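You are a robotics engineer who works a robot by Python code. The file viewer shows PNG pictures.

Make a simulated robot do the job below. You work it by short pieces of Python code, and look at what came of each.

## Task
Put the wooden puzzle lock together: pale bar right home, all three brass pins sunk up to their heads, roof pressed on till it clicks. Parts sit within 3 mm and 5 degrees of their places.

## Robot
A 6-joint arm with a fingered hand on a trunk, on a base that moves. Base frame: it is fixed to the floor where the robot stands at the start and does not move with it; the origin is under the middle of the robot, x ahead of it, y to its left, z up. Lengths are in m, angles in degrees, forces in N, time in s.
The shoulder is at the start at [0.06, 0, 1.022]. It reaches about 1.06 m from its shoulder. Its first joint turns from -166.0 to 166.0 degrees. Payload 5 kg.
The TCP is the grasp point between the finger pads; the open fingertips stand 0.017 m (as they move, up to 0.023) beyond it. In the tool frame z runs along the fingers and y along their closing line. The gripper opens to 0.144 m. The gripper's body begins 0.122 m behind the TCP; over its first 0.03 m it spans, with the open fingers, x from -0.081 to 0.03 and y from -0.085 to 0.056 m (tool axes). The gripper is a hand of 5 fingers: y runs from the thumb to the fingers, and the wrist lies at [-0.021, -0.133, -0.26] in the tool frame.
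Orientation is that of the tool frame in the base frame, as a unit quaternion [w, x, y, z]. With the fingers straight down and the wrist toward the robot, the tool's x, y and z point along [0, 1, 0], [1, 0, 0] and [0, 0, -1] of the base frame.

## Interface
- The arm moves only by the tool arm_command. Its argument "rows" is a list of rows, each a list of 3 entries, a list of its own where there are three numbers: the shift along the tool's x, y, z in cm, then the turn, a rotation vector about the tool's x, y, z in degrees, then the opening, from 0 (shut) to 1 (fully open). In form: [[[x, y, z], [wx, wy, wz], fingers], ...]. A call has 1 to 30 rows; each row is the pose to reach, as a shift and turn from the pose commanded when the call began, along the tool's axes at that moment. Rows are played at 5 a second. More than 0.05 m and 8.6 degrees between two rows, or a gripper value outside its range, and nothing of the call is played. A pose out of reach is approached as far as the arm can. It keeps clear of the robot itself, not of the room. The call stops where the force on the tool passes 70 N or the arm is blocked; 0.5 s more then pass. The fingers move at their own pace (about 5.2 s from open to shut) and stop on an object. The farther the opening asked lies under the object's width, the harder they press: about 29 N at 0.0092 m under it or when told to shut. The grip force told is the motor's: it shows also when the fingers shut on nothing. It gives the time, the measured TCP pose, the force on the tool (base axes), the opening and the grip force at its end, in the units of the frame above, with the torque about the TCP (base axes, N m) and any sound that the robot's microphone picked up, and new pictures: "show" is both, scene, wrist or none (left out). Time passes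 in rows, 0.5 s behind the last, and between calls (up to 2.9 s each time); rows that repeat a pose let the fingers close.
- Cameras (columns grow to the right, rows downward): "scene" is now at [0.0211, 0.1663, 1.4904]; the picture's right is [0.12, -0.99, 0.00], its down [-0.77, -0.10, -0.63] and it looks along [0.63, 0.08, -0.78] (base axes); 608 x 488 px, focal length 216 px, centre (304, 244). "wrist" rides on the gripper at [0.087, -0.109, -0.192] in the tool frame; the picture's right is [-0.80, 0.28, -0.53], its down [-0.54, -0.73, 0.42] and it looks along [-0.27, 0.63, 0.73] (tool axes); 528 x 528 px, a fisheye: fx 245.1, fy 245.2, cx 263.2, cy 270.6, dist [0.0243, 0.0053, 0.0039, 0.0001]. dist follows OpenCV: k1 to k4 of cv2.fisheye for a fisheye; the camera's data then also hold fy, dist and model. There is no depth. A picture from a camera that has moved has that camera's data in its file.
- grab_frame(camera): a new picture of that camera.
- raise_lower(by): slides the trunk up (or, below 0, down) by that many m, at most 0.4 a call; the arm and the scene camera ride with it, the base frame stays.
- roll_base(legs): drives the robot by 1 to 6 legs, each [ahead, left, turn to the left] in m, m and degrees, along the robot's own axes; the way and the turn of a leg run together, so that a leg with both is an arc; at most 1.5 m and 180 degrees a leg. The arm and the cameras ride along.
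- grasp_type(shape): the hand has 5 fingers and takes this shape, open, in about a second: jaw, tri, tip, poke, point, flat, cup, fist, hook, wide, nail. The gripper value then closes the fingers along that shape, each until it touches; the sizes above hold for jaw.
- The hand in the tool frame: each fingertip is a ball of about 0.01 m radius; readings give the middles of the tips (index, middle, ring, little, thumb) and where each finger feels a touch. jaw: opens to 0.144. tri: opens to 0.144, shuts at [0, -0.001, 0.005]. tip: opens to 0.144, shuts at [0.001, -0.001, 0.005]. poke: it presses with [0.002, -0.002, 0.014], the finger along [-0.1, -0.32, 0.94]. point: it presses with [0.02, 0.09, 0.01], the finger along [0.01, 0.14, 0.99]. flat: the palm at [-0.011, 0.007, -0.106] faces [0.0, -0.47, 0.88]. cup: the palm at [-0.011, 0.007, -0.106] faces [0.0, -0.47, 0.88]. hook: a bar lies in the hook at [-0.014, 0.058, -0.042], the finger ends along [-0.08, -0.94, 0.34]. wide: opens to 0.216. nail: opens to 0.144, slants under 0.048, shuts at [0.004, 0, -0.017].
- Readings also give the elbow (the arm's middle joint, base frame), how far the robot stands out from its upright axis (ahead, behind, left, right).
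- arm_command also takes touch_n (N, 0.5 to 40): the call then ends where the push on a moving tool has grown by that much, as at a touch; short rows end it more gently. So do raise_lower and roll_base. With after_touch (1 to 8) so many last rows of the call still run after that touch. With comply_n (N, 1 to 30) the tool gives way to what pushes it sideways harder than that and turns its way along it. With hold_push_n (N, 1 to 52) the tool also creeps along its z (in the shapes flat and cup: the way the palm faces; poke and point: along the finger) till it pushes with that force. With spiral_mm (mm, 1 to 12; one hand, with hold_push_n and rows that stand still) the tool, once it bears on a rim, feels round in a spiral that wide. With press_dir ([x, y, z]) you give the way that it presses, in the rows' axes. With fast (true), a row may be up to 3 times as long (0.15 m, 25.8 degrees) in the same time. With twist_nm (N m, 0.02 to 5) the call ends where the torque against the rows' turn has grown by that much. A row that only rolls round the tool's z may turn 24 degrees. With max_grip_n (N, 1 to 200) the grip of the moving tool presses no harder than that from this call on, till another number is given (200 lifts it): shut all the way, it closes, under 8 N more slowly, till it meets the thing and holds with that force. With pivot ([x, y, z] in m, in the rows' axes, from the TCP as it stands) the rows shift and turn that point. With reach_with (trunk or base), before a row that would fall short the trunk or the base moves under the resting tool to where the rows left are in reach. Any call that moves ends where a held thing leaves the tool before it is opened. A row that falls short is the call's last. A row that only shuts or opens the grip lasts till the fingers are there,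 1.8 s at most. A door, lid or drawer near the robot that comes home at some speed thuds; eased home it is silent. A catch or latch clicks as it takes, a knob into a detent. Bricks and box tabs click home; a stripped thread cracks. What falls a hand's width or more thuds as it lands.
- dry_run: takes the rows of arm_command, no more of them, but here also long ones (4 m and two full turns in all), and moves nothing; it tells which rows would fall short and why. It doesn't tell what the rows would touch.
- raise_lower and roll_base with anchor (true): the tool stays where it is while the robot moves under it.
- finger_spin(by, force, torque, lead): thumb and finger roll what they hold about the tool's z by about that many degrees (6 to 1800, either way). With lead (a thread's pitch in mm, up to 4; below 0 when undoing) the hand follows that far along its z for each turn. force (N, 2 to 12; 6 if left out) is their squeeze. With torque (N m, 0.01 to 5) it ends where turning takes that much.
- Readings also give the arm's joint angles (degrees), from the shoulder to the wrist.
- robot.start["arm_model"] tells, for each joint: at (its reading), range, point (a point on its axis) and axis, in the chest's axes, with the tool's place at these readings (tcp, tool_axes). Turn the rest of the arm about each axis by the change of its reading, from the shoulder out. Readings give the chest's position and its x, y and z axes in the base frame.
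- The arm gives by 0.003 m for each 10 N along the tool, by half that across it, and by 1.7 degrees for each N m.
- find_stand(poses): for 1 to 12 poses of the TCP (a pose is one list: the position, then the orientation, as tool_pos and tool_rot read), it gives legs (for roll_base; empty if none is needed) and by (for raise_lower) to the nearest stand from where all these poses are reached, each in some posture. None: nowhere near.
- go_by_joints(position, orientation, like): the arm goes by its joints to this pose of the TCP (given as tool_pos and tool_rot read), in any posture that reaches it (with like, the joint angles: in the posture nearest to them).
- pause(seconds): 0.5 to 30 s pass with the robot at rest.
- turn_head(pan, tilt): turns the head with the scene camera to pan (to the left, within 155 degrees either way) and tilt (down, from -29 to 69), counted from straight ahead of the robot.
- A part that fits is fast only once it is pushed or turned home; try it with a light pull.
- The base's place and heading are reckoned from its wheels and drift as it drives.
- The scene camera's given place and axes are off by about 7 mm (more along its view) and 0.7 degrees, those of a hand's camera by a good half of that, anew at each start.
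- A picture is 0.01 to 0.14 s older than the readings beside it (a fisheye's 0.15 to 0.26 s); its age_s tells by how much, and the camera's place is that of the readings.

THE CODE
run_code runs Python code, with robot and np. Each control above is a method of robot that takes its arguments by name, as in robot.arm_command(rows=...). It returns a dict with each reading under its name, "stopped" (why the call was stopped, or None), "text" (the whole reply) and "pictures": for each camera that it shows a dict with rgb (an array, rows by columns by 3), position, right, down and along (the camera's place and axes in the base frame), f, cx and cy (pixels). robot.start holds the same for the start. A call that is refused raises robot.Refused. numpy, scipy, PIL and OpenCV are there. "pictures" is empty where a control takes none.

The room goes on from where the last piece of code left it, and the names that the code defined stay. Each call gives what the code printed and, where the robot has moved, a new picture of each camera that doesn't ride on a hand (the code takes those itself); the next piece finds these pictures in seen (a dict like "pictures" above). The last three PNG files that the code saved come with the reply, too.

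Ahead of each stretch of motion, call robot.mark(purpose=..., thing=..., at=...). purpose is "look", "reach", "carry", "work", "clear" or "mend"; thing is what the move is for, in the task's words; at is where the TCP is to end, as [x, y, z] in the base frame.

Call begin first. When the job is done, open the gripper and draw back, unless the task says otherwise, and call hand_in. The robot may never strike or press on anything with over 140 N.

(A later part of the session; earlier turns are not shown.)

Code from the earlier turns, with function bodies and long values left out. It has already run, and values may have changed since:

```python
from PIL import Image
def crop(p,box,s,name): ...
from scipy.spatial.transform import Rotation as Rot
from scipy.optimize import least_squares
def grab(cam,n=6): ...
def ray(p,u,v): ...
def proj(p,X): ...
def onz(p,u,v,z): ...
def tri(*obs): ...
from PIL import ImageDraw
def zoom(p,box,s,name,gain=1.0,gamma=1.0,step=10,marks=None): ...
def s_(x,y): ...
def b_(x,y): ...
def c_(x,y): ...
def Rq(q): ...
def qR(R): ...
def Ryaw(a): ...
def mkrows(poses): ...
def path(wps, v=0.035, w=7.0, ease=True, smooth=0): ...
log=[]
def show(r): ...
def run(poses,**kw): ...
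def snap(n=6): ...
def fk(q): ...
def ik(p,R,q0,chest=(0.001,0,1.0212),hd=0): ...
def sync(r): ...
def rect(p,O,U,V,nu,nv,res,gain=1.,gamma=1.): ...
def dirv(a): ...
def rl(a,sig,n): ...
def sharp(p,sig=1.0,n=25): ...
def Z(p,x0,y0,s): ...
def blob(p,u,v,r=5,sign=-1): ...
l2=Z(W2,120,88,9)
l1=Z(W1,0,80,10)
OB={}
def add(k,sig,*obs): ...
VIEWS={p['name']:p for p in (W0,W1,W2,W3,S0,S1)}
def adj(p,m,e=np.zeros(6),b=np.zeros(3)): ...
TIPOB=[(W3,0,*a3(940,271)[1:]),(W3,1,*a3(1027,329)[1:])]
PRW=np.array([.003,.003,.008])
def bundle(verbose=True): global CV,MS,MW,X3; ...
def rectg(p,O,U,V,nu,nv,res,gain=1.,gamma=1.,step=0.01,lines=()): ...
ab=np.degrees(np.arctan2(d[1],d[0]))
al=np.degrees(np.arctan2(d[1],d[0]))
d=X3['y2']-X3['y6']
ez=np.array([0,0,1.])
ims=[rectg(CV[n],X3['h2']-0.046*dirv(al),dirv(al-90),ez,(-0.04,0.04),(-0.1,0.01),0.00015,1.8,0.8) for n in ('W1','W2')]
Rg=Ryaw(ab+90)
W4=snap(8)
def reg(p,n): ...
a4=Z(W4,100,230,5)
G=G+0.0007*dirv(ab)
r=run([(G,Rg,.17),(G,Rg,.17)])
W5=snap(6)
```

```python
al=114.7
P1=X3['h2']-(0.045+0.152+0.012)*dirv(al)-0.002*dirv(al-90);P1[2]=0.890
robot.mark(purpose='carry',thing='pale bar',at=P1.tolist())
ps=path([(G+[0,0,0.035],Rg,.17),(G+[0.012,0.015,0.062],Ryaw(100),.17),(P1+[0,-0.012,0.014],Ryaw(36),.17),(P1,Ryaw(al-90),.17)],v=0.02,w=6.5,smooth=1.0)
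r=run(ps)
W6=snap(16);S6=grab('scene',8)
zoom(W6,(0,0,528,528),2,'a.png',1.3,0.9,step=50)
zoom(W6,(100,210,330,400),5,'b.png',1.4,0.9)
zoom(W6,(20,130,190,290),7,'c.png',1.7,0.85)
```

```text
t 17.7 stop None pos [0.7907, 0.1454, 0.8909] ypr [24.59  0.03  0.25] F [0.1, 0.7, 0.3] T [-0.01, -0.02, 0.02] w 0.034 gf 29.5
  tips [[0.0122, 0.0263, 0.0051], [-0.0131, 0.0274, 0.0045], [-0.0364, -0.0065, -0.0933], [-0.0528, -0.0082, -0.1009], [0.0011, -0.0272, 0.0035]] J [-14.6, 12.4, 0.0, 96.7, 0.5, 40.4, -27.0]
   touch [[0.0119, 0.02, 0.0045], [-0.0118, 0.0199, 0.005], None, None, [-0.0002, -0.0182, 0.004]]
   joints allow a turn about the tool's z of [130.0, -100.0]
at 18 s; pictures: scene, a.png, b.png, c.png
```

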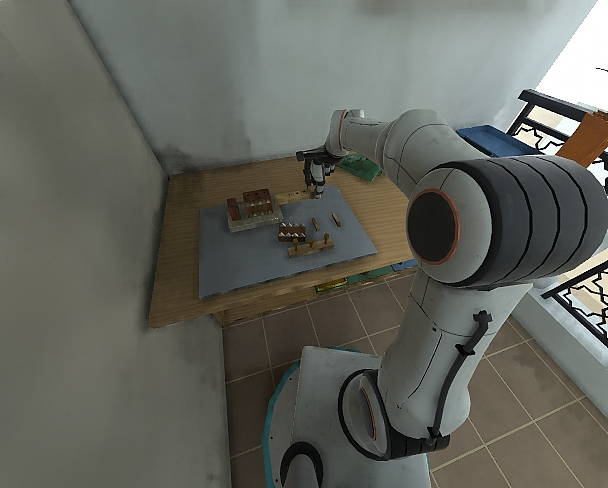

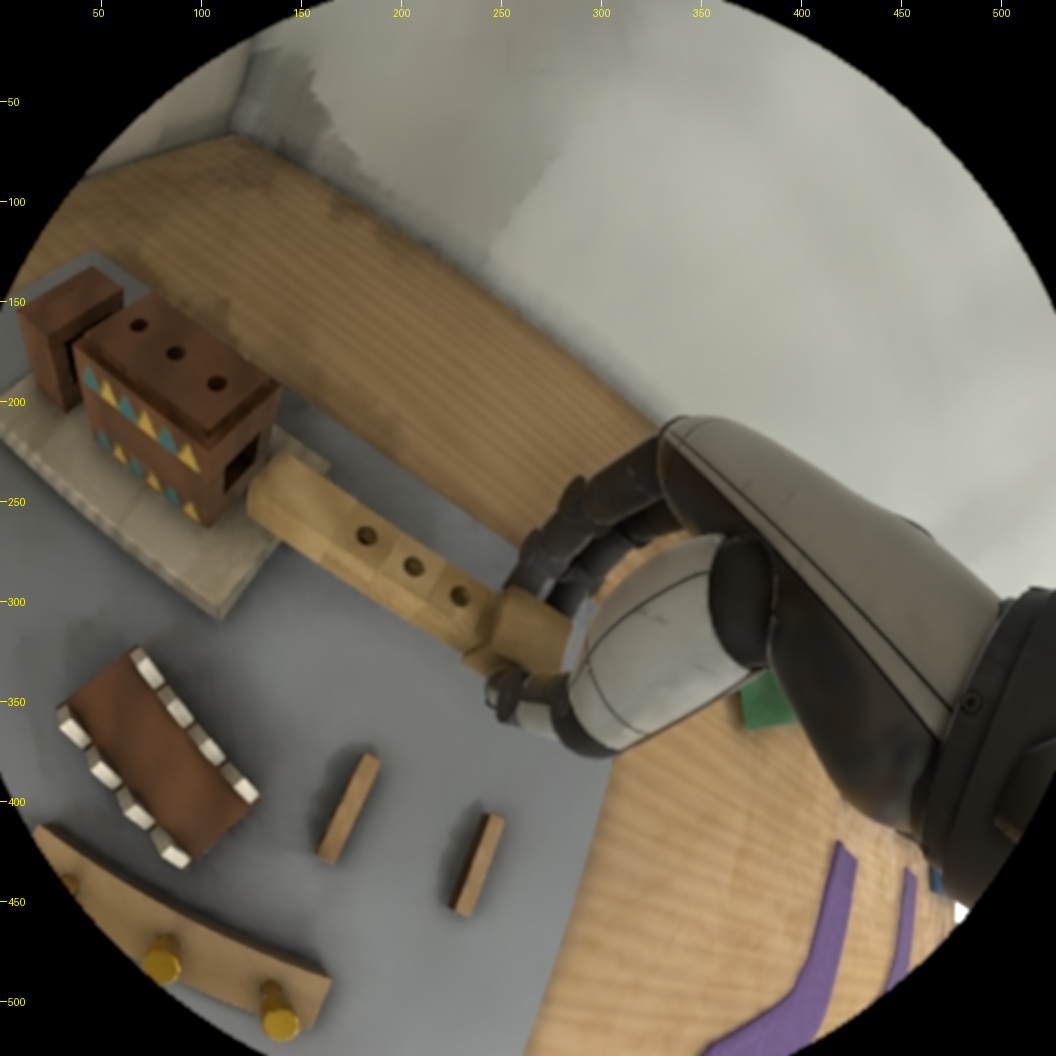

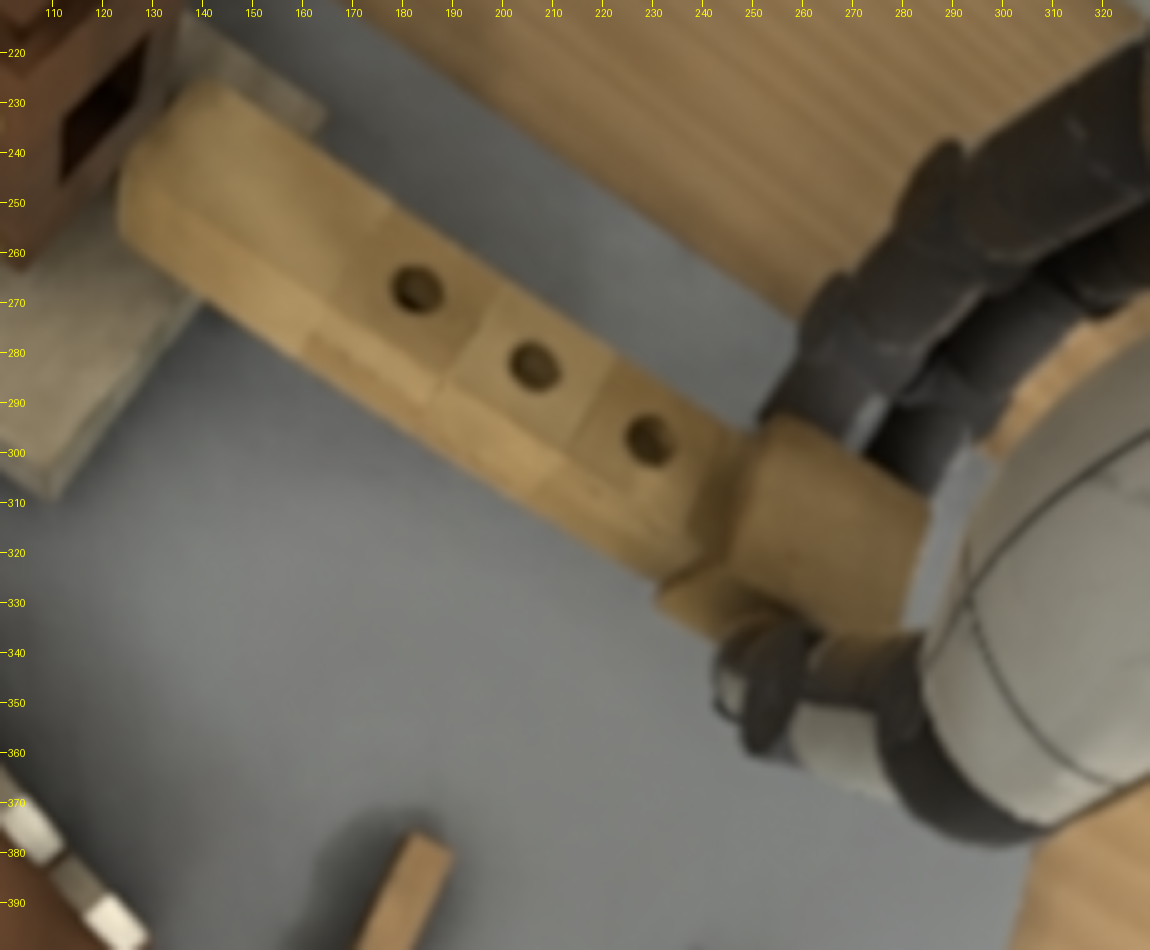

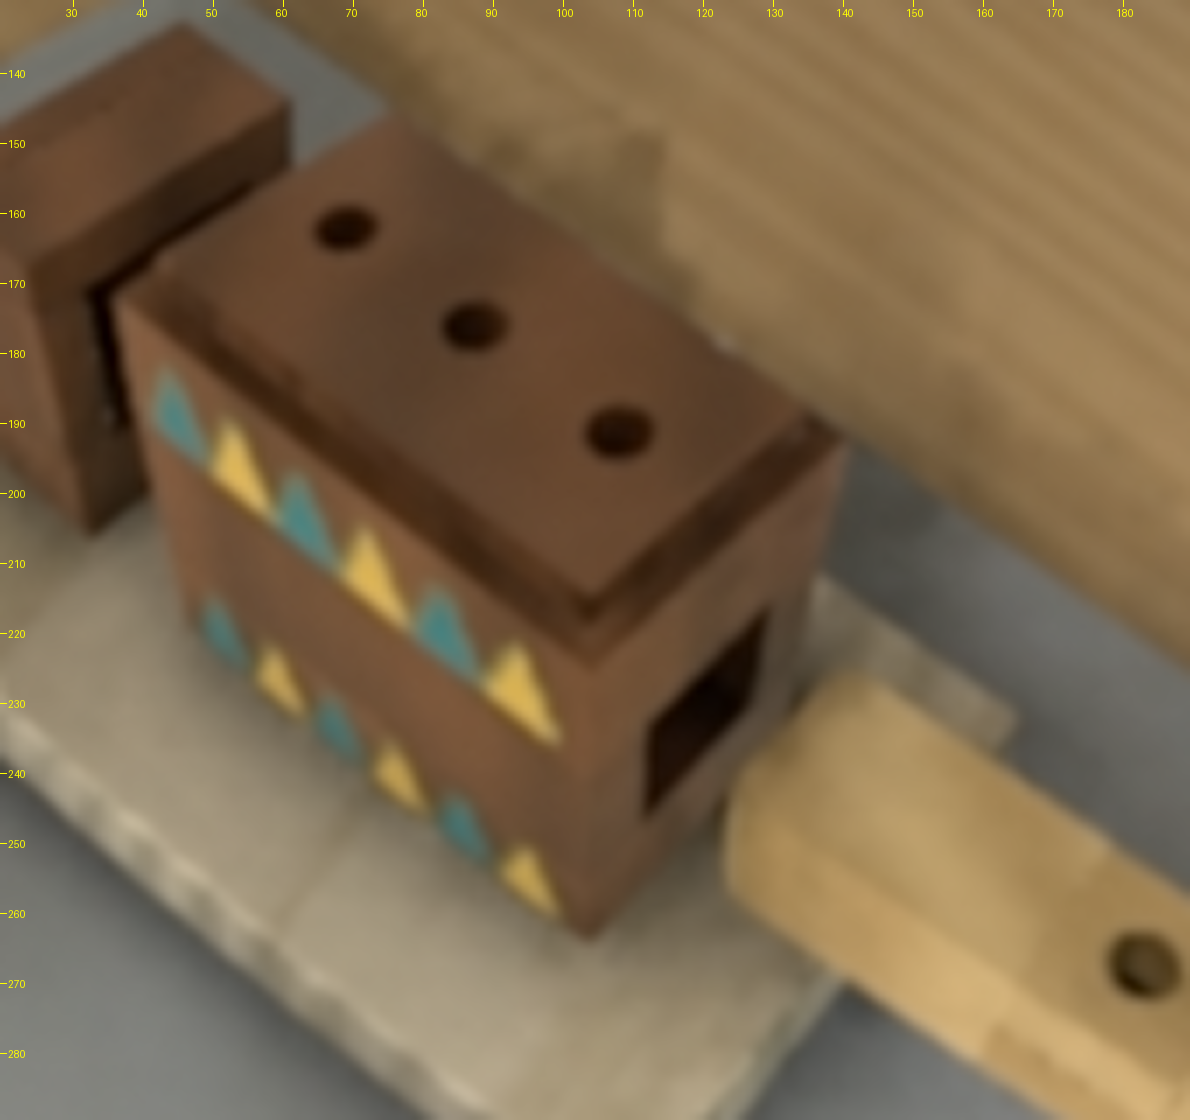

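```python
reg(W6,'W6');l6=Z(W6,20,130,7);a6=Z(W6,100,210,5);f6=Z(W6,0,0,2);a5=Z(W5,100,210,5)
add('h1',.3,blob(*l6(346,228),6));add('h2',.3,blob(*l6(475,326),6));add('h3',.3,blob(*l6(619,433),6))
add('y6',.5,l6(520,698));add('y4',.5,l6(372,580));add('y2',.5,l6(239,470));add('yb6',.5,l6(529,881))
add('tTF',.6,l2(616,549),l1(474,396),l6(648,737));add('tTB',.6,l2(735,546),l1(549,320),l6(772,606));add('tBF',.6,l2(571,659),l1(476,527),l6(643,822));add('tBB',.6,l2(685,654),l1(548,443),l6(757,697))
add('hFRb',.6,l2(474,743),l1(444,664),b_(792,587),l6(590,945));add('hBRt',.7,l2(840,436),l1(584,155),l6(850,440))
add('rackBR',1,f6(332,980));add('pinM',1,f6(160,967));add('pinR',1,f6(281,1025))
bundle(['bh1','bh2','bh3','h1','h2','h3','tTF','tTB','tBF','tBB','hFRb','hBRt','y2','y6','pinM','pinR','pinL'])
d=X3['h1']-X3['h3'];al=np.degrees(np.arctan2(d[1],d[0]));d=X3['y2']-X3['y6'];print(al,np.degrees(np.arctan2(d[1],d[0])))
HC=(X3['h1']+X3['h2']+X3['h3'])/3
def L(X): d=np.array(X)-HC;return np.stack([d@dirv(al),d@dirv(al-90),d[...,2]],-1)*1000
for k in ['tTF','tTB','tBF','tBB','hFRb','hBRt']: print(k,L(X3[k]))
for W,a in ((W5,a5),(W6,a6)): print([np.round(blob(*a(*xy),7)[1:],2) for xy in((651,441),(535,368),(417,291))])
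# bar as on the mat in W5, carried rigidly to W6
c5=dict(CV['W4']);c5['f32']=W5['f32'];c6=CV['W6']
def camM(c): return np.array([c['right'],c['down'],c['along']]).T
zb=np.mean([X3[k][2] for k in('bh1','bh2','bh3')])
B5=np.array([onz(c5,*blob(*a5(*xy),7)[1:],zb) for xy in((651,441),(535,368),(417,291))])
R56=camM(c6)@camM(c5).T
B6=(B5-c5['position'])@R56.T+c6['position'];print(L(B6))
u5=(B5[2]-B5[0]);u5/=np.linalg.norm(u5);v5=np.cross(u5,ez)
c56=dict(c5);c56['f32']=W6['f32']
ims=[rectg(c,B5.mean(0),-u5,v5,(-0.095,0.06),(-0.032,0.02),0.00014,1.4,0.9) for c in (c5,c56)]
Image.fromarray(np.vstack(ims)).save('a.png')
ims=[rectg(c6,HC,-dirv(al),dirv(al-90),(-0.1,0.06),(-0.035,0.035),0.00014,1.8,0.8),rectg(c6,HC-0.0255*dirv(al-90),-dirv(al),ez,(-0.1,0.06),(-0.085,0.005),0.00014,1.8,0.8)]
Image.fromarray(np.vstack(ims)).save('b.png')
zoom(S6,(230,160,340,235),10,'c.png',1.5,0.9)
```

```text
MW [-0.0008 -0.0002 -0.0097] [-0.0376  0.0664 -0.1717] sd [0.001  0.001  0.0016] MS [ 0.0033  0.0038 -0.0029] [ 0.0277 -0.1381 -0.2703] base [-0.0022  0.0004 -0.0017] cost 38.77038212036169 179
W0 [-0.0001 -0.0001  0.0009] [ 0.0409 -0.0399 -0.0247]
W1 [ 0.0001  0.0002 -0.0001] [ 0.0284  0.029  -0.1522]
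W2 [-0.0004  0.0002 -0.0003] [-0.0271  0.0472  0.0313]
W3 [ 0.0001  0.0005 -0.0001] [ 0.0592 -0.0276 -0.0663]
S0 [0.0001 0.0001 0.    ] [ 0.0048 -0.023   0.0287]
S1 [-0.0001 -0.0001 -0.0001] [-0.0059  0.0222 -0.0225]
W4 [-0.0004 -0.      0.0003] [0.0111 0.0257 0.0192]
W6 [-0.0002 -0.0008 -0.0005] [-0.0831 -0.0082  0.732 ]
bh1 [0.7135 0.0066 0.8419] [0.0006 0.0007 0.0018] [('W1', 0.6), ('W2', 0.2), ('W3', 0.2), ('W4', 0.3)]
bh2 [ 0.6899 -0.0043  0.8417] [0.0006 0.0006 0.0017] [('W1', 0.1), ('W2', 0.1), ('W3', 0.1), ('W0', 0.2), ('S0', 0.2), ('S1', 0.0), ('W4', 0.0)]
bh3 [ 0.666  -0.0154  0.8418] [0.0006 0.0006 0.0017] [('W1', 0.1), ('W2', 0.3), ('W3', 0.1), ('W0', 0.2), ('S0', 0.0), ('S1', 0.1), ('W4', 0.2)]
h1 [0.6947 0.3638 0.9202] [0.0013 0.0018 0.0019] [('W0', 0.2), ('W2', 0.4), ('S0', 0.1), ('S1', 0.2), ('W6', 0.2)]
h2 [0.7051 0.3405 0.92  ] [0.0012 0.0017 0.0018] [('W0', 0.1), ('W2', 0.2), ('W3', 0.1), ('S0', 0.1), ('S1', 0.1), ('W6', 0.1)]
h3 [0.716  0.316  0.9204] [0.0012 0.0015 0.0017] [('W0', 0.2), ('W2', 0.1), ('W1', 0.1), ('S0', 0.2), ('S1', 0.1), ('W3', 0.1), ('W6', 0.0)]
y6 [0.6959 0.2992 0.898 ] [0.0012 0.0015 0.002 ] [('W0', 0.3), ('W2', 0.6), ('W1', 0.1), ('S1', 0.2), ('S0', 0.1), ('W6', 0.2)]
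y2 [0.6741 0.3488 0.8986] [0.0013 0.0019 0.002 ] [('W0', 0.3), ('W2', 0.1), ('S1', 0.2), ('S0', 0.2), ('W6', 0.1)]
pinR [0.5917 0.0913 0.8744] [0.0009 0.0009 0.0017] [('W0', 0.4), ('W2', 0.7), ('W1', 0.4), ('W3', 0.6), ('S1', 0.3), ('W6', 0.9)]
pinM [0.5713 0.1371 0.8666] [0.0009 0.001  0.0017] [('W0', 0.3), ('W2', 0.2), ('W1', 0.1), ('W3', 0.1), ('S1', 0.2), ('W6', 1.4)]
pinL [0.5506 0.1822 0.8838] [0.0011 0.0013 0.0019] [('W0', 0.3), ('W2', 0.3), ('W3', 0.4), ('S1', 0.4)]
tTF [0.7101 0.2901 0.8928] [0.0013 0.0017 0.0023] [('W2', 0.5), ('W1', 0.1), ('W6', 0.2)]
tTB [0.7354 0.3036 0.8899] [0.0015 0.002  0.0025] [('W2', 0.2), ('W1', 0.2), ('W6', 0.2)]
tBF [0.7122 0.2938 0.864 ] [0.0013 0.0018 0.0024] [('W2', 0.3), ('W1', 0.0), ('W6', 0.2)]
tBB [0.7379 0.307  0.8614] [0.0015 0.0021 0.0026] [('W2', 0.6), ('W1', 0.3), ('W6', 0.3)]
hFRb [0.7007 0.2888 0.8444] [0.0013 0.0017 0.0023] [('W2', 0.3), ('W1', 0.2), ('W0', 0.3), ('W6', 0.2)]
hBRt [0.745  0.3075 0.9161] [0.0018 0.0024 0.0027] [('W2', 0.4), ('W1', 0.4), ('W6', 0.3)]
113.98233450522959 113.7491485621936
tTF [-47.6778 -15.8562 -27.4703]
tTB [-45.6119  12.7591 -30.3098]
tBF [-45.1269 -12.4338 -56.1799]
tBB [-43.5357  16.3627 -58.8206]
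hFRb [-44.9973 -25.0024 -75.8537]
hBRt [-45.977   23.073   -4.1294]
[array([229.71, 297.8 ]), array([206.51, 283.39]), array([182.69, 267.83])]
[array([229.69, 297.59]), array([206.44, 282.84]), array([182.93, 267.65])]
[[-170.2963    0.2585  -28.7416]
 [-144.2375   -0.5606  -28.6956]
 [-117.8211   -1.0562  -28.6503]]
at 18 s; pictures: a.png, b.png, c.png
```

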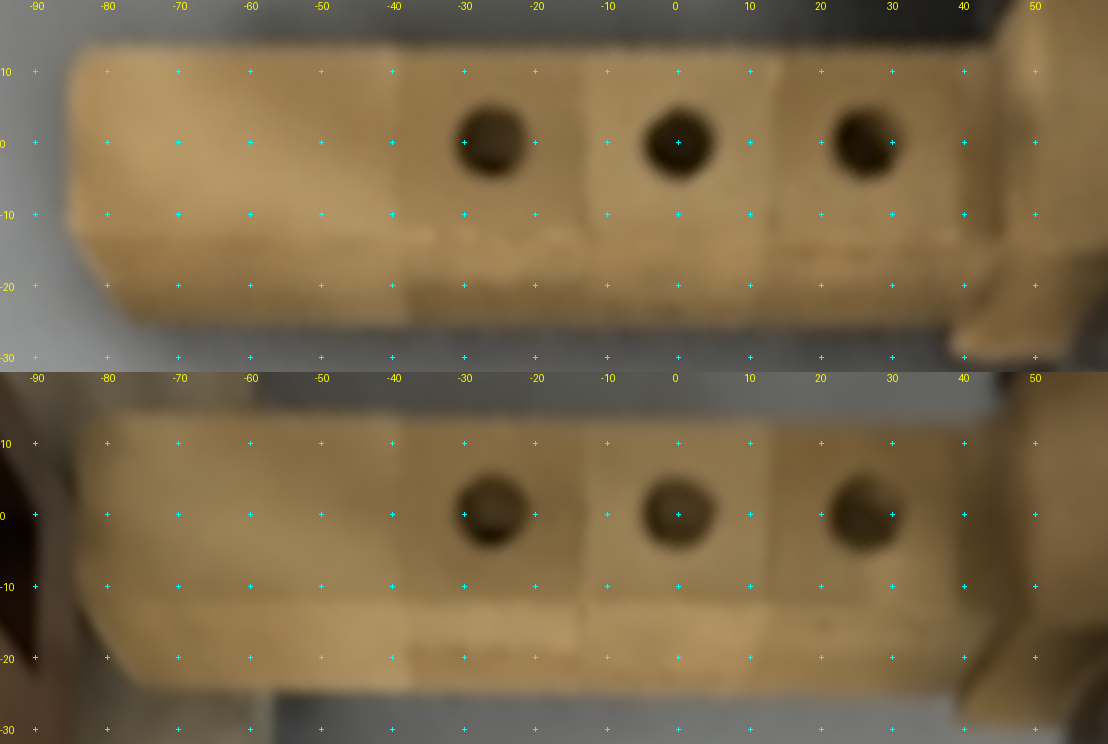

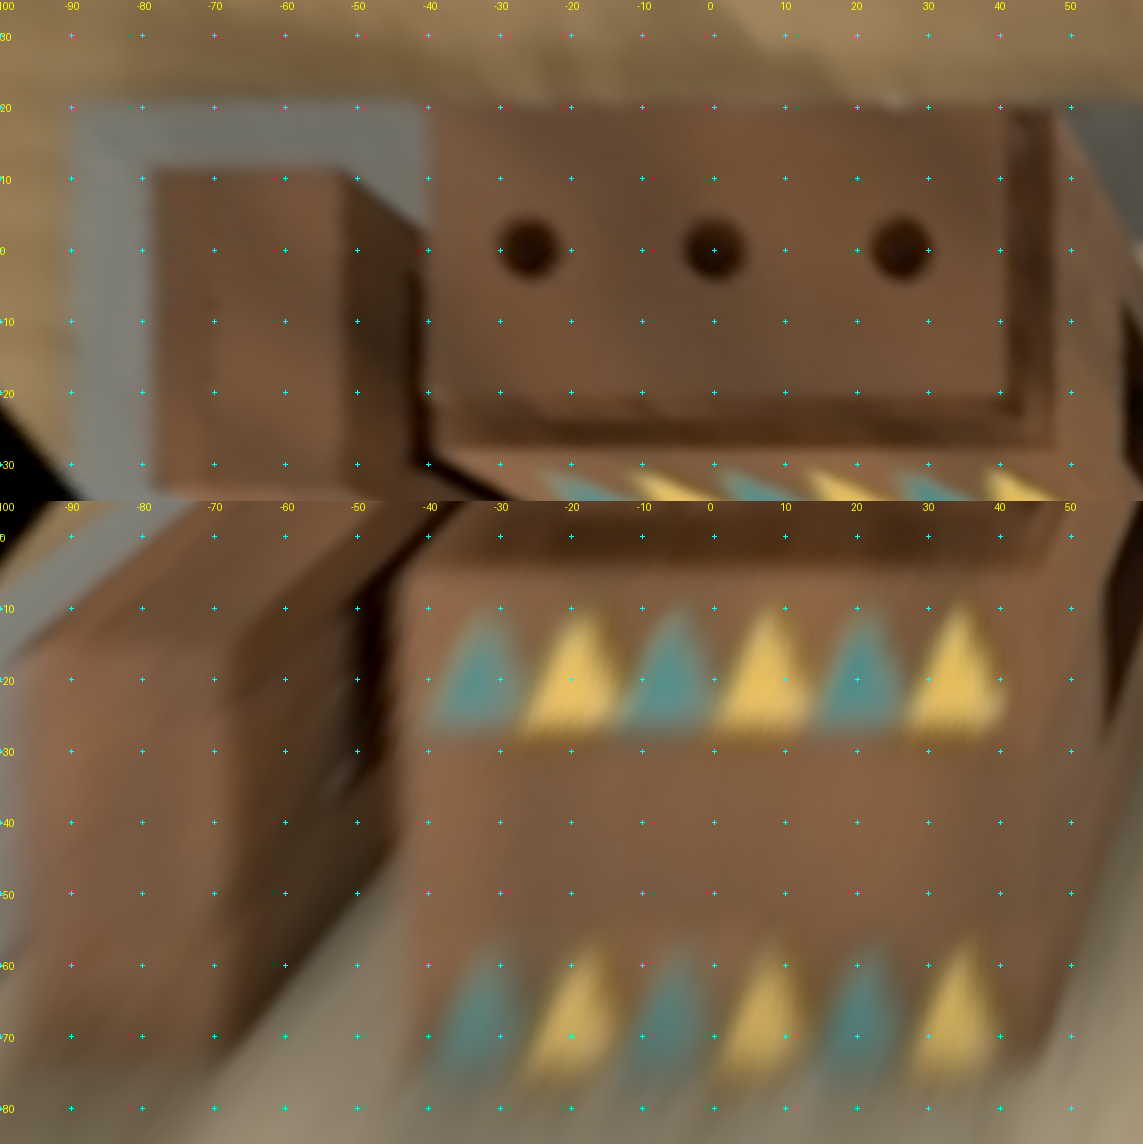

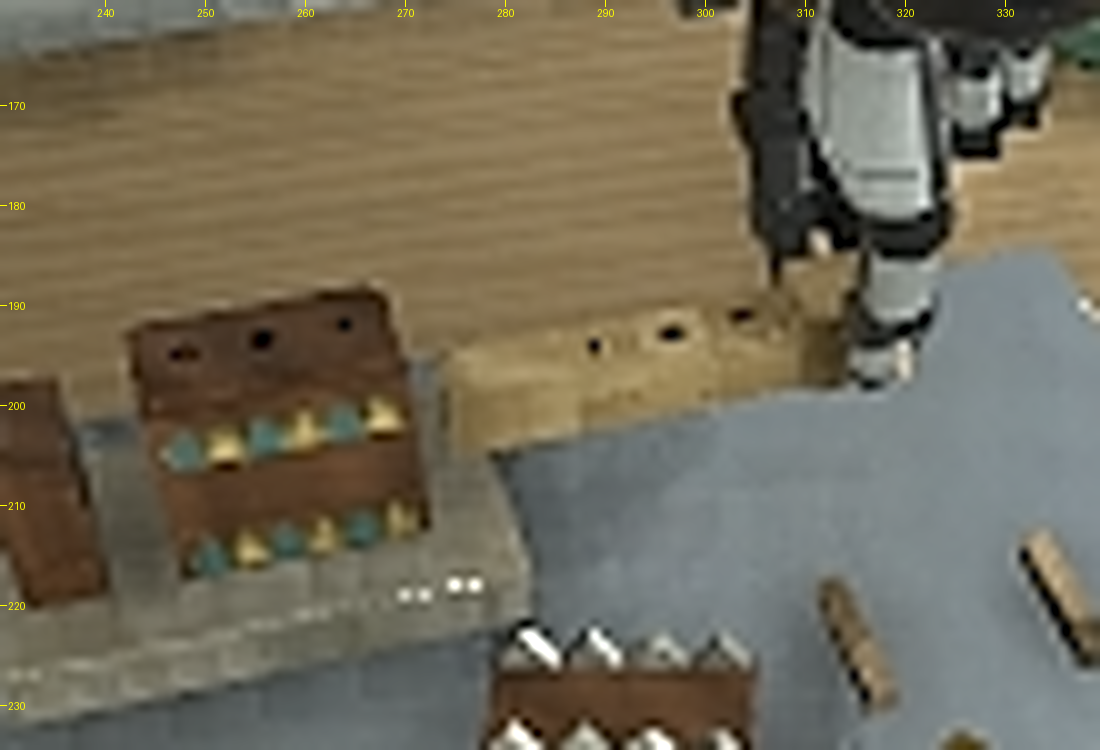

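```python
zoom(W6,(15,310,265,528),5,'a.png',1.4,0.9,marks=[proj(CV['W6'],X3[k]) for k in('st2a','st2b','rackBL','rackBR','rackFR','roofFRb','roofBRb','pinM','pinR')])
def adj(p,m,e=np.zeros(6),b=np.zeros(3),K=np.zeros(4)):
    M=np.array([p['right'],p['down'],p['along']]).T
    U,_,Vt=np.linalg.svd(M);M=U@Vt
    pos=p['position']+M@m[:3]+e[:3];M=Rot.from_rotvec(e[3:]).as_matrix()@M@Rot.from_rotvec(m[3:]).as_matrix()
    Rb=Rot.from_rotvec([0,0,b[2]]).as_matrix();pos=Rb@pos+[b[0],b[1],0];M=Rb@M
    q=dict(p);q.update(position=pos,right=M[:,0],down=M[:,1],along=M[:,2])
    if 'dist' in p: q.update(f=p['f']*(1+K[0]),fy=p['fy']*(1+K[0]),cx=p['cx']+K[1]*245,cy=p['cy']+K[2]*245,dist=p['dist']+[K[3],0,0,0])
    return q
def bundle(verbose=(),pp=.0008,pr=.25,pk=1e-5):
    global MW,MS,CV,X3,KW
    ks=list(OB);vs=list(VIEWS);n0=19;n1=n0+6*len(vs)
    x0=np.r_[np.zeros(n1),np.concatenate([tri(*[o[:3] for o in OB[k]])[0] for k in ks])]
    per={n:np.array([(i,u,v,s) for i,k in enumerate(ks) for p,u,v,s in OB[k] if p['name']==n]) for n in vs}
    def unpack(x):
        cv={n:adj(VIEWS[n],x[:6] if n[0]=='W' else x[6:12],x[n0+6*i:n0+6+6*i],x[12:15] if n in('W0','S0') else np.zeros(3),x[15:19]) for i,n in enumerate(vs)}
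        return cv,x[n1:].reshape(-1,3)
    d=np.radians(1)
    def f(x):
        cv,X=unpack(x)
        r=[x[:6]/np.r_[PRW,[.4*d]*3],x[6:12]/([.006,.006,.012]+[.7*d]*3),x[12:15]/[.004,.004,.4*d],x[15:19]/pk,x[n0:n1]/np.tile([pp]*3+[pr*d]*3,len(vs))]
        for p,i,u,v in TIPOB: r.append((proj(adj(p,x[:6],K=x[15:19]),p['tp']+p['tR'].apply(p['tips'][i]))-[u,v])/1.0)
        for n,a in per.items(): r.append(((proj(cv[n],X[a[:,0].astype(int)])-a[:,1:3])/a[:,3:]).ravel())
        return np.concatenate(r)
    s=least_squares(f,x0,x_scale=.001,loss='soft_l1',f_scale=1.5)
    CV,X=unpack(s.x);MW=s.x[:6];MS=s.x[6:12];KW=s.x[15:19];X3=dict(zip(ks,X))
    C=np.sqrt(np.diag(np.linalg.inv(s.jac.T@s.jac)))
    print('MW',MW[:3],np.degrees(MW[3:]),'sd',C[:3],'MS',MS[:3],np.degrees(MS[3:]),'base',s.x[12:15],'K',KW,C[15:19],'cost',round(s.cost,1),len(s.fun)-len(s.x))
    for i,n in enumerate(vs): print(n,s.x[n0+6*i:n0+3+6*i],np.degrees(s.x[n0+3+6*i:n0+6+6*i]))
    for k,c in zip(ks,C[n1:].reshape(-1,3)):
        if verbose is True or k in verbose: print(k,X3[k],c,[(p['name'],round(float(np.linalg.norm(proj(CV[p['name']],X3[k])-[u,v])),1)) for p,u,v,s in OB[k]])
for pk in (.01,1e-5):
    bundle(['h2','bh2'],pk=pk)
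    d=X3['h1']-X3['h3'];al=np.degrees(np.arctan2(d[1],d[0]));HC=(X3['h1']+X3['h2']+X3['h3'])/3
    print('al',al,'mouth',np.mean([L(X3[k]) for k in ['tTF','tTB','tBF','tBB']],0),'span',np.linalg.norm(d),np.linalg.norm(X3['bh1']-X3['bh3']))
    c5=dict(CV['W4']);c6=CV['W6'];zb=np.mean([X3[k][2] for k in('bh1','bh2','bh3')])
    B5=np.array([onz(c5,*blob(*a6(*xy),7)[1:],zb) for xy in((651,441),(535,368),(417,291))])
    print(L((B5-c5['position'])@(camM(c6)@camM(c5).T).T+c6['position']))
```

```text
MW [-0.0007 -0.0013 -0.0088] [ 0.0666 -0.0905 -0.1817] sd [0.0012 0.0014 0.0022] MS [ 0.0029  0.0028 -0.002 ] [ 0.0234 -0.1124 -0.2043] base [-0.0021  0.0002 -0.0013] K [-0.0027 -0.0034 -0.003   0.0019] [0.0058 0.0065 0.0067 0.0027] cost 26.5 179
W0 [-0.0001 -0.      0.0006] [ 0.1072 -0.0677 -0.0697]
W1 [0.0001 0.0003 0.    ] [ 0.1046  0.0657 -0.1969]
W2 [-0.0002  0.0001 -0.0003] [-0.0371  0.0708 -0.0284]
W3 [ 0.0002  0.0003 -0.0002] [ 0.0748 -0.1625 -0.165 ]
S0 [ 0.  0. -0.] [-0.0077 -0.0351  0.0546]
S1 [-0.0001 -0.0001 -0.    ] [ 0.003   0.0314 -0.0253]
W4 [ 0.0001 -0.0001  0.0002] [ 0.0062 -0.0519  0.0046]
W6 [-0.     -0.0006 -0.0003] [-0.1992 -0.0268  0.7856]
bh2 [ 0.6903 -0.004   0.8422] [0.0009 0.0009 0.0018] [('W1', 0.1), ('W2', 0.1), ('W3', 0.0), ('W0', 0.2), ('S0', 0.2), ('S1', 0.0), ('W4', 0.0)]
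h2 [0.7059 0.3405 0.9204] [0.0018 0.0023 0.0022] [('W0', 0.1), ('W2', 0.1), ('W3', 0.1), ('S0', 0.1), ('S1', 0.0), ('W6', 0.1)]
al 114.06913786791387 mouth [-45.3212   0.1862 -43.2282] span 0.05220119918469376 0.05225513916064204
[[-169.7678    0.2464  -28.3114]
 [-143.5316   -0.3069  -28.2866]
 [-117.5743   -0.9501  -28.2616]]
MW [-0.0006 -0.0008 -0.0096] [ 0.0148  0.0589 -0.2155] sd [0.001  0.0011 0.0017] MS [ 0.0032  0.0029 -0.0025] [ 0.0243 -0.14   -0.2528] base [-0.0025  0.     -0.0015] K [-0. -0. -0.  0.] [0. 0. 0. 0.] cost 26.9 179
W0 [-0.0001 -0.      0.0007] [ 0.0987 -0.0626 -0.0749]
W1 [ 0.0001  0.0004 -0.0001] [ 0.0784  0.0774 -0.2284]
W2 [-0.0002  0.     -0.0003] [-0.0358  0.0661 -0.0116]
W3 [ 0.0002  0.0003 -0.0002] [ 0.0946 -0.1563 -0.1708]
S0 [ 0.0001  0.     -0.    ] [-0.005  -0.0397  0.0632]
S1 [-0.0001 -0.0001  0.    ] [-0.0006  0.0359 -0.0269]
W4 [ 0.0001 -0.0001  0.0002] [ 0.0222 -0.0418  0.0066]
W6 [-0.     -0.0005 -0.0003] [-0.199  -0.0289  0.8544]
bh2 [ 0.6902 -0.004   0.8422] [0.0009 0.0009 0.0018] [('W1', 0.1), ('W2', 0.1), ('W3', 0.0), ('W0', 0.2), ('S0', 0.2), ('S1', 0.0), ('W4', 0.0)]
h2 [0.7053 0.3406 0.9206] [0.0016 0.002  0.0021] [('W0', 0.1), ('W2', 0.1), ('W3', 0.1), ('S0', 0.1), ('S1', 0.0), ('W6', 0.1)]
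al 114.23733267406097 mouth [-45.3623   0.2614 -43.297 ] span 0.052224691731175714 0.05230001582111218
[[-169.9122    0.3511  -28.5929]
 [-143.6564   -0.1872  -28.5694]
 [-117.6703   -0.8149  -28.5457]]
at 18 s; pictures: a.png
```

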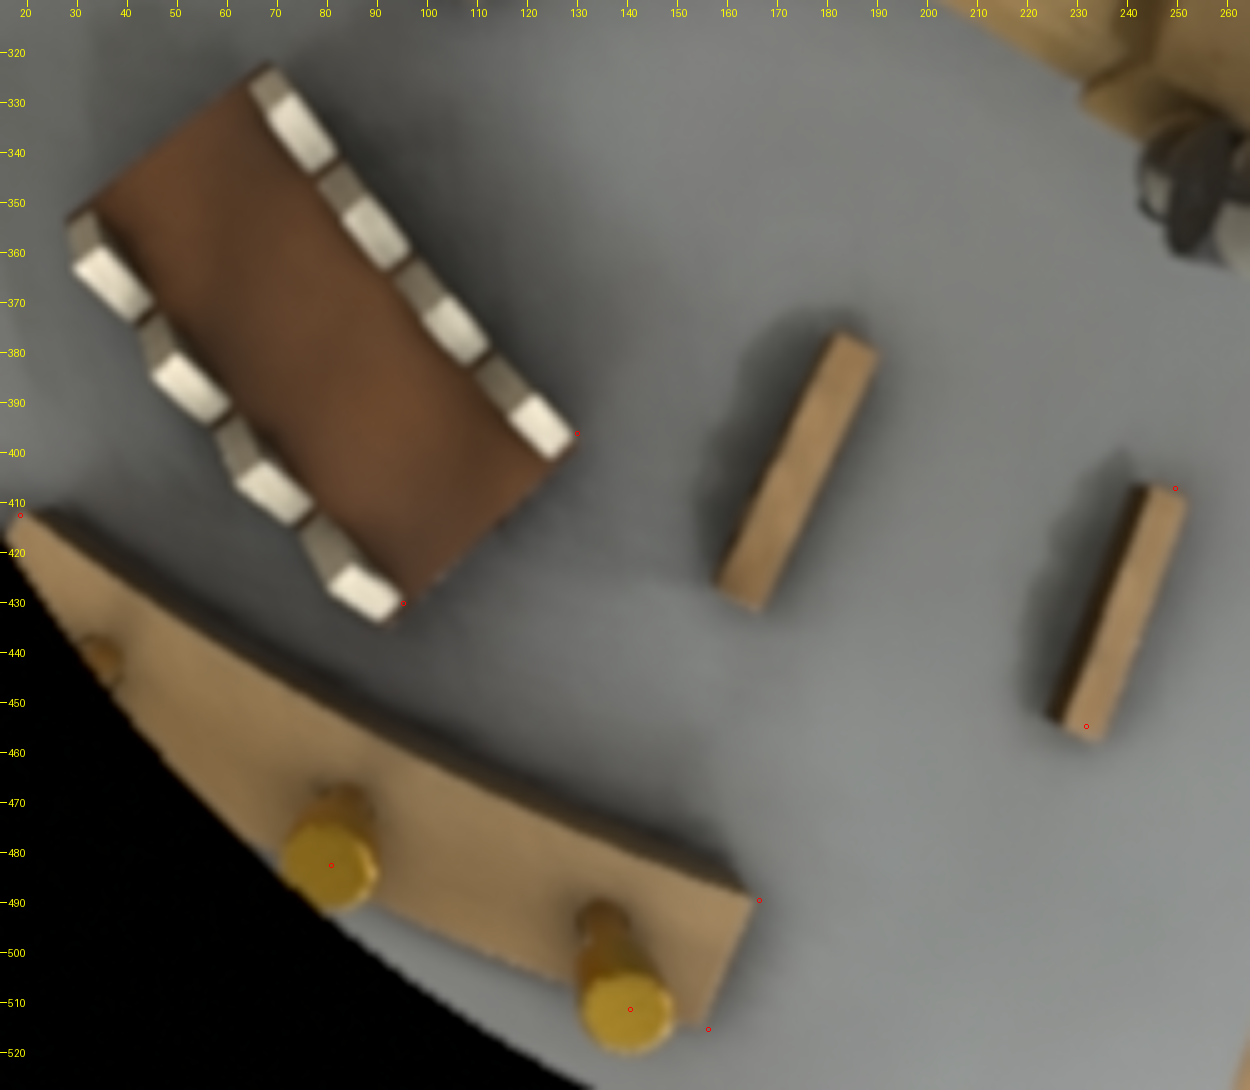

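```python
U=dirv(114.1);V=dirv(24.1)
Pa=P1-0.0012*V-0.0012*ez;Ra=Ryaw(24.7-1.1)
robot.mark(purpose='work',thing='pale bar',at=(Pa+0.1436*U).tolist())
r=run([(Pa+s*U,Ra,.17) for s in (0.003,0.007,0.011,0.015,0.019,0.024,0.029,0.034)],touch_n=6)
W7=snap(8)
zoom(W7,(40,140,230,310),6,'c.png',1.7,0.85)
```

```text
t 19.4 stop stopped in row 6: the force on the tool changed by as much as was asked; the commanded pose now lies on the row's line, as far along as the tool got pos [0.7836, 0.1589, 0.8886] ypr [23.67  0.06  0.1 ] F [1.3, -2.2, -0.3] T [-0.05, -0.04, 0.01] w 0.0339 gf 29.5
  tips [[0.0113, 0.0272, 0.0054], [-0.0131, 0.0274, 0.0045], [-0.0364, -0.0065, -0.0933], [-0.0528, -0.0082, -0.1009], [-0.0006, -0.0262, 0.0044]] J [-16.5, 11.9, 0.0, 97.5, -2.4, 39.5, -22.2]
   touch [[0.0121, 0.0196, 0.0046], [-0.0124, 0.0184, 0.0053], None, None, [0.0001, -0.0177, 0.0039]]
   joints allow a turn about the tool's z of [130.0, -100.0]
   stopped in row 6 the force on the tool changed by as much as was asked; the commanded pose now lies on the row's line, as far along as the tool got
at 19 s; pictures: scene, c.png
```

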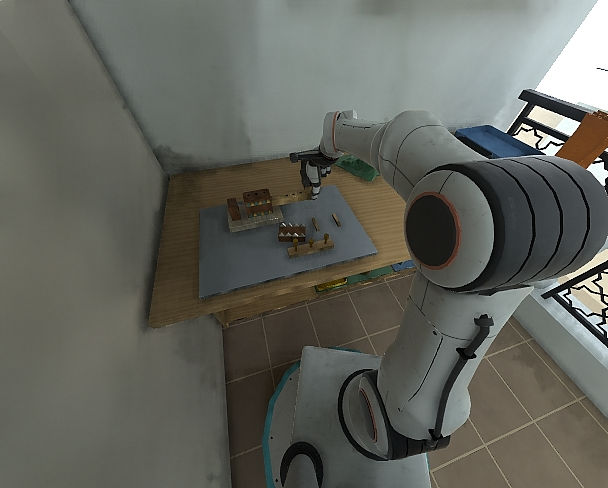

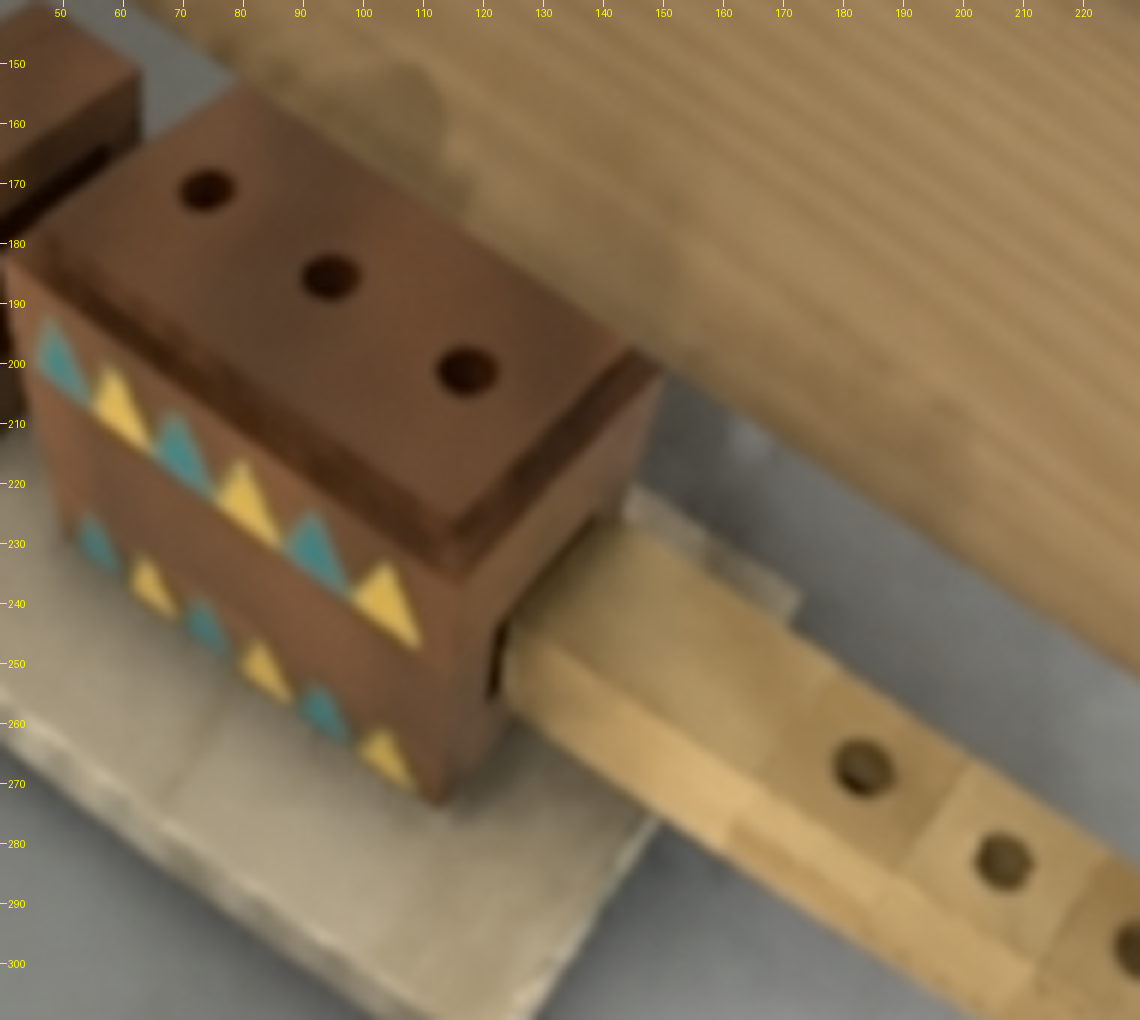

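```python
print(log[-1]['text'])
reg(W7,'W7');l7=Z(W7,40,140,6)
add('h1',.3,blob(*l7(207,190),6.5));add('h2',.3,blob(*l7(330,277),6.5));add('h3',.3,blob(*l7(467,371),6.5))
add('y6',.5,l7(387,607));add('y4',.5,l7(247,505));add('y2',.5,l7(121,411));add('yb6',.5,l7(386,760));add('hFRb',.6,l7(442,815));add('tBF',.6,l7(486,706));add('hBRt',.7,l7(664,372))
bundle(['h2'])
d=X3['h1']-X3['h3'];al=np.degrees(np.arctan2(d[1],d[0]));HC=(X3['h1']+X3['h2']+X3['h3'])/3
c5=dict(CV['W4']);c7=CV['W7'];zb=np.mean([X3[k][2] for k in('bh1','bh2','bh3')])
a7=Z(W7,100,210,5)
B5=np.array([onz(c5,*blob(*a7(*xy),7)[1:],zb) for xy in((651,441),(535,368),(417,291))])
print(al,L((B5-c5['position'])@(camM(c7)@camM(c5).T).T+c7['position']),L(c7['position']))
def LW(s,l,z): return HC+(s*dirv(al)+l*dirv(al-90)+z*ez)/1000
zoom(sharp(W7,.9,15),(110,215,160,270),20,'a.png',2,0.8,marks=[proj(c7,LW(-45,l,z)) for l in(-14,14) for z in(-29.3,-57.3)])
ims=[rectg(sharp(CV[n],.9,15),LW(-45,0,0),dirv(al-90),ez,(-0.03,0.03),(-0.08,0.0),0.0001,2,0.7,step=.005) for n in ('W6','W7')]
Image.fromarray(np.hstack(ims)).save('b.png')
```

```text
t: 19.4
tool_pos: [0.7836, 0.1589, 0.8886]
tool_rot: [-0.001, 0.547, 0.837, 0.0]
contact_force: [1.3, -2.2, -0.3]
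torque: [-0.05, -0.04, 0.01]
grip_width: 0.0339
grasp_force: 29.5
shape: tri
fingertips: [[0.0113, 0.0272, 0.0054], [-0.0131, 0.0274, 0.0045], [-0.0364, -0.0065, -0.0933], [-0.0528, -0.0082, -0.1009], [-0.0006, -0.0262, 0.0044]]
touch: [[0.0121, 0.0196, 0.0046], [-0.0124, 0.0184, 0.0053], -, -, [0.0001, -0.0177, 0.0039]]
joint angles: [-16.5, 11.9, 0.0, 97.5, -2.4, 39.5, -22.2]
elbow: [0.2874, -0.0276, 1.2475]
joints allow a turn about the tool's z of: [130.0, -100.0]
trunk travel left (down, up): [-0.321, 0.269]
robot x, y, heading: [0.1207, -0.0614, 0.1]
stands out: [0.749, 0.319, 0.319, 0.319]
chest position: [0.1197, -0.06, 0.9108]
chest axes: [[1.0, 0.0005, -0.0011], [-0.0005, 1.0, -0.0007], [0.0011, 0.0007, 1.0]]
head pan, tilt: [7.1, 50.8]
stopped in row 6: the force on the tool changed by as much as was asked; the commanded pose now lies on the row's line, as far along as the tool got
MW [-0.0006 -0.0009 -0.0095] [ 0.0149  0.058  -0.2023] sd [0.001  0.0011 0.0017] MS [ 0.0034  0.0028 -0.0014] [ 0.0221 -0.1233 -0.2625] base [-0.0022 -0.     -0.0015] K [ 0. -0. -0.  0.] [0. 0. 0. 0.] cost 28.3 199
W0 [-0.0001 -0.      0.0006] [ 0.0634 -0.0447 -0.0727]
W1 [ 0.0001  0.0003 -0.0001] [ 0.0504  0.0759 -0.2211]
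W2 [-0.0002 -0.0001 -0.0002] [-0.0649  0.0739  0.0014]
W3 [ 0.0002  0.0003 -0.0001] [ 0.0917 -0.1402 -0.1563]
S0 [ 0.0001  0.     -0.    ] [-0.0072 -0.0319  0.0619]
S1 [-0.0001 -0.0001  0.    ] [-0.0008  0.0281 -0.0261]
W4 [ 0.     -0.0001  0.0003] [ 0.028  -0.0253  0.0162]
W6 [-0.0001 -0.0008 -0.0002] [-0.2924  0.0069  0.8676]
W7 [ 0.0001  0.0003 -0.0001] [ 0.1557 -0.0506 -0.0128]
h2 [0.7051 0.3398 0.9208] [0.0014 0.0018 0.0021] [('W0', 0.1), ('W2', 0.1), ('W3', 0.1), ('S0', 0.1), ('S1', 0.1), ('W6', 0.1), ('W7', 0.1)]
114.30406590067228 [[-155.843     0.3569  -30.6022]
 [-129.5184    0.5233  -30.5769]
 [-103.576     1.1256  -30.553 ]] [-103.9444 -115.9679  165.7273]
at 19 s; pictures: a.png, b.png
```

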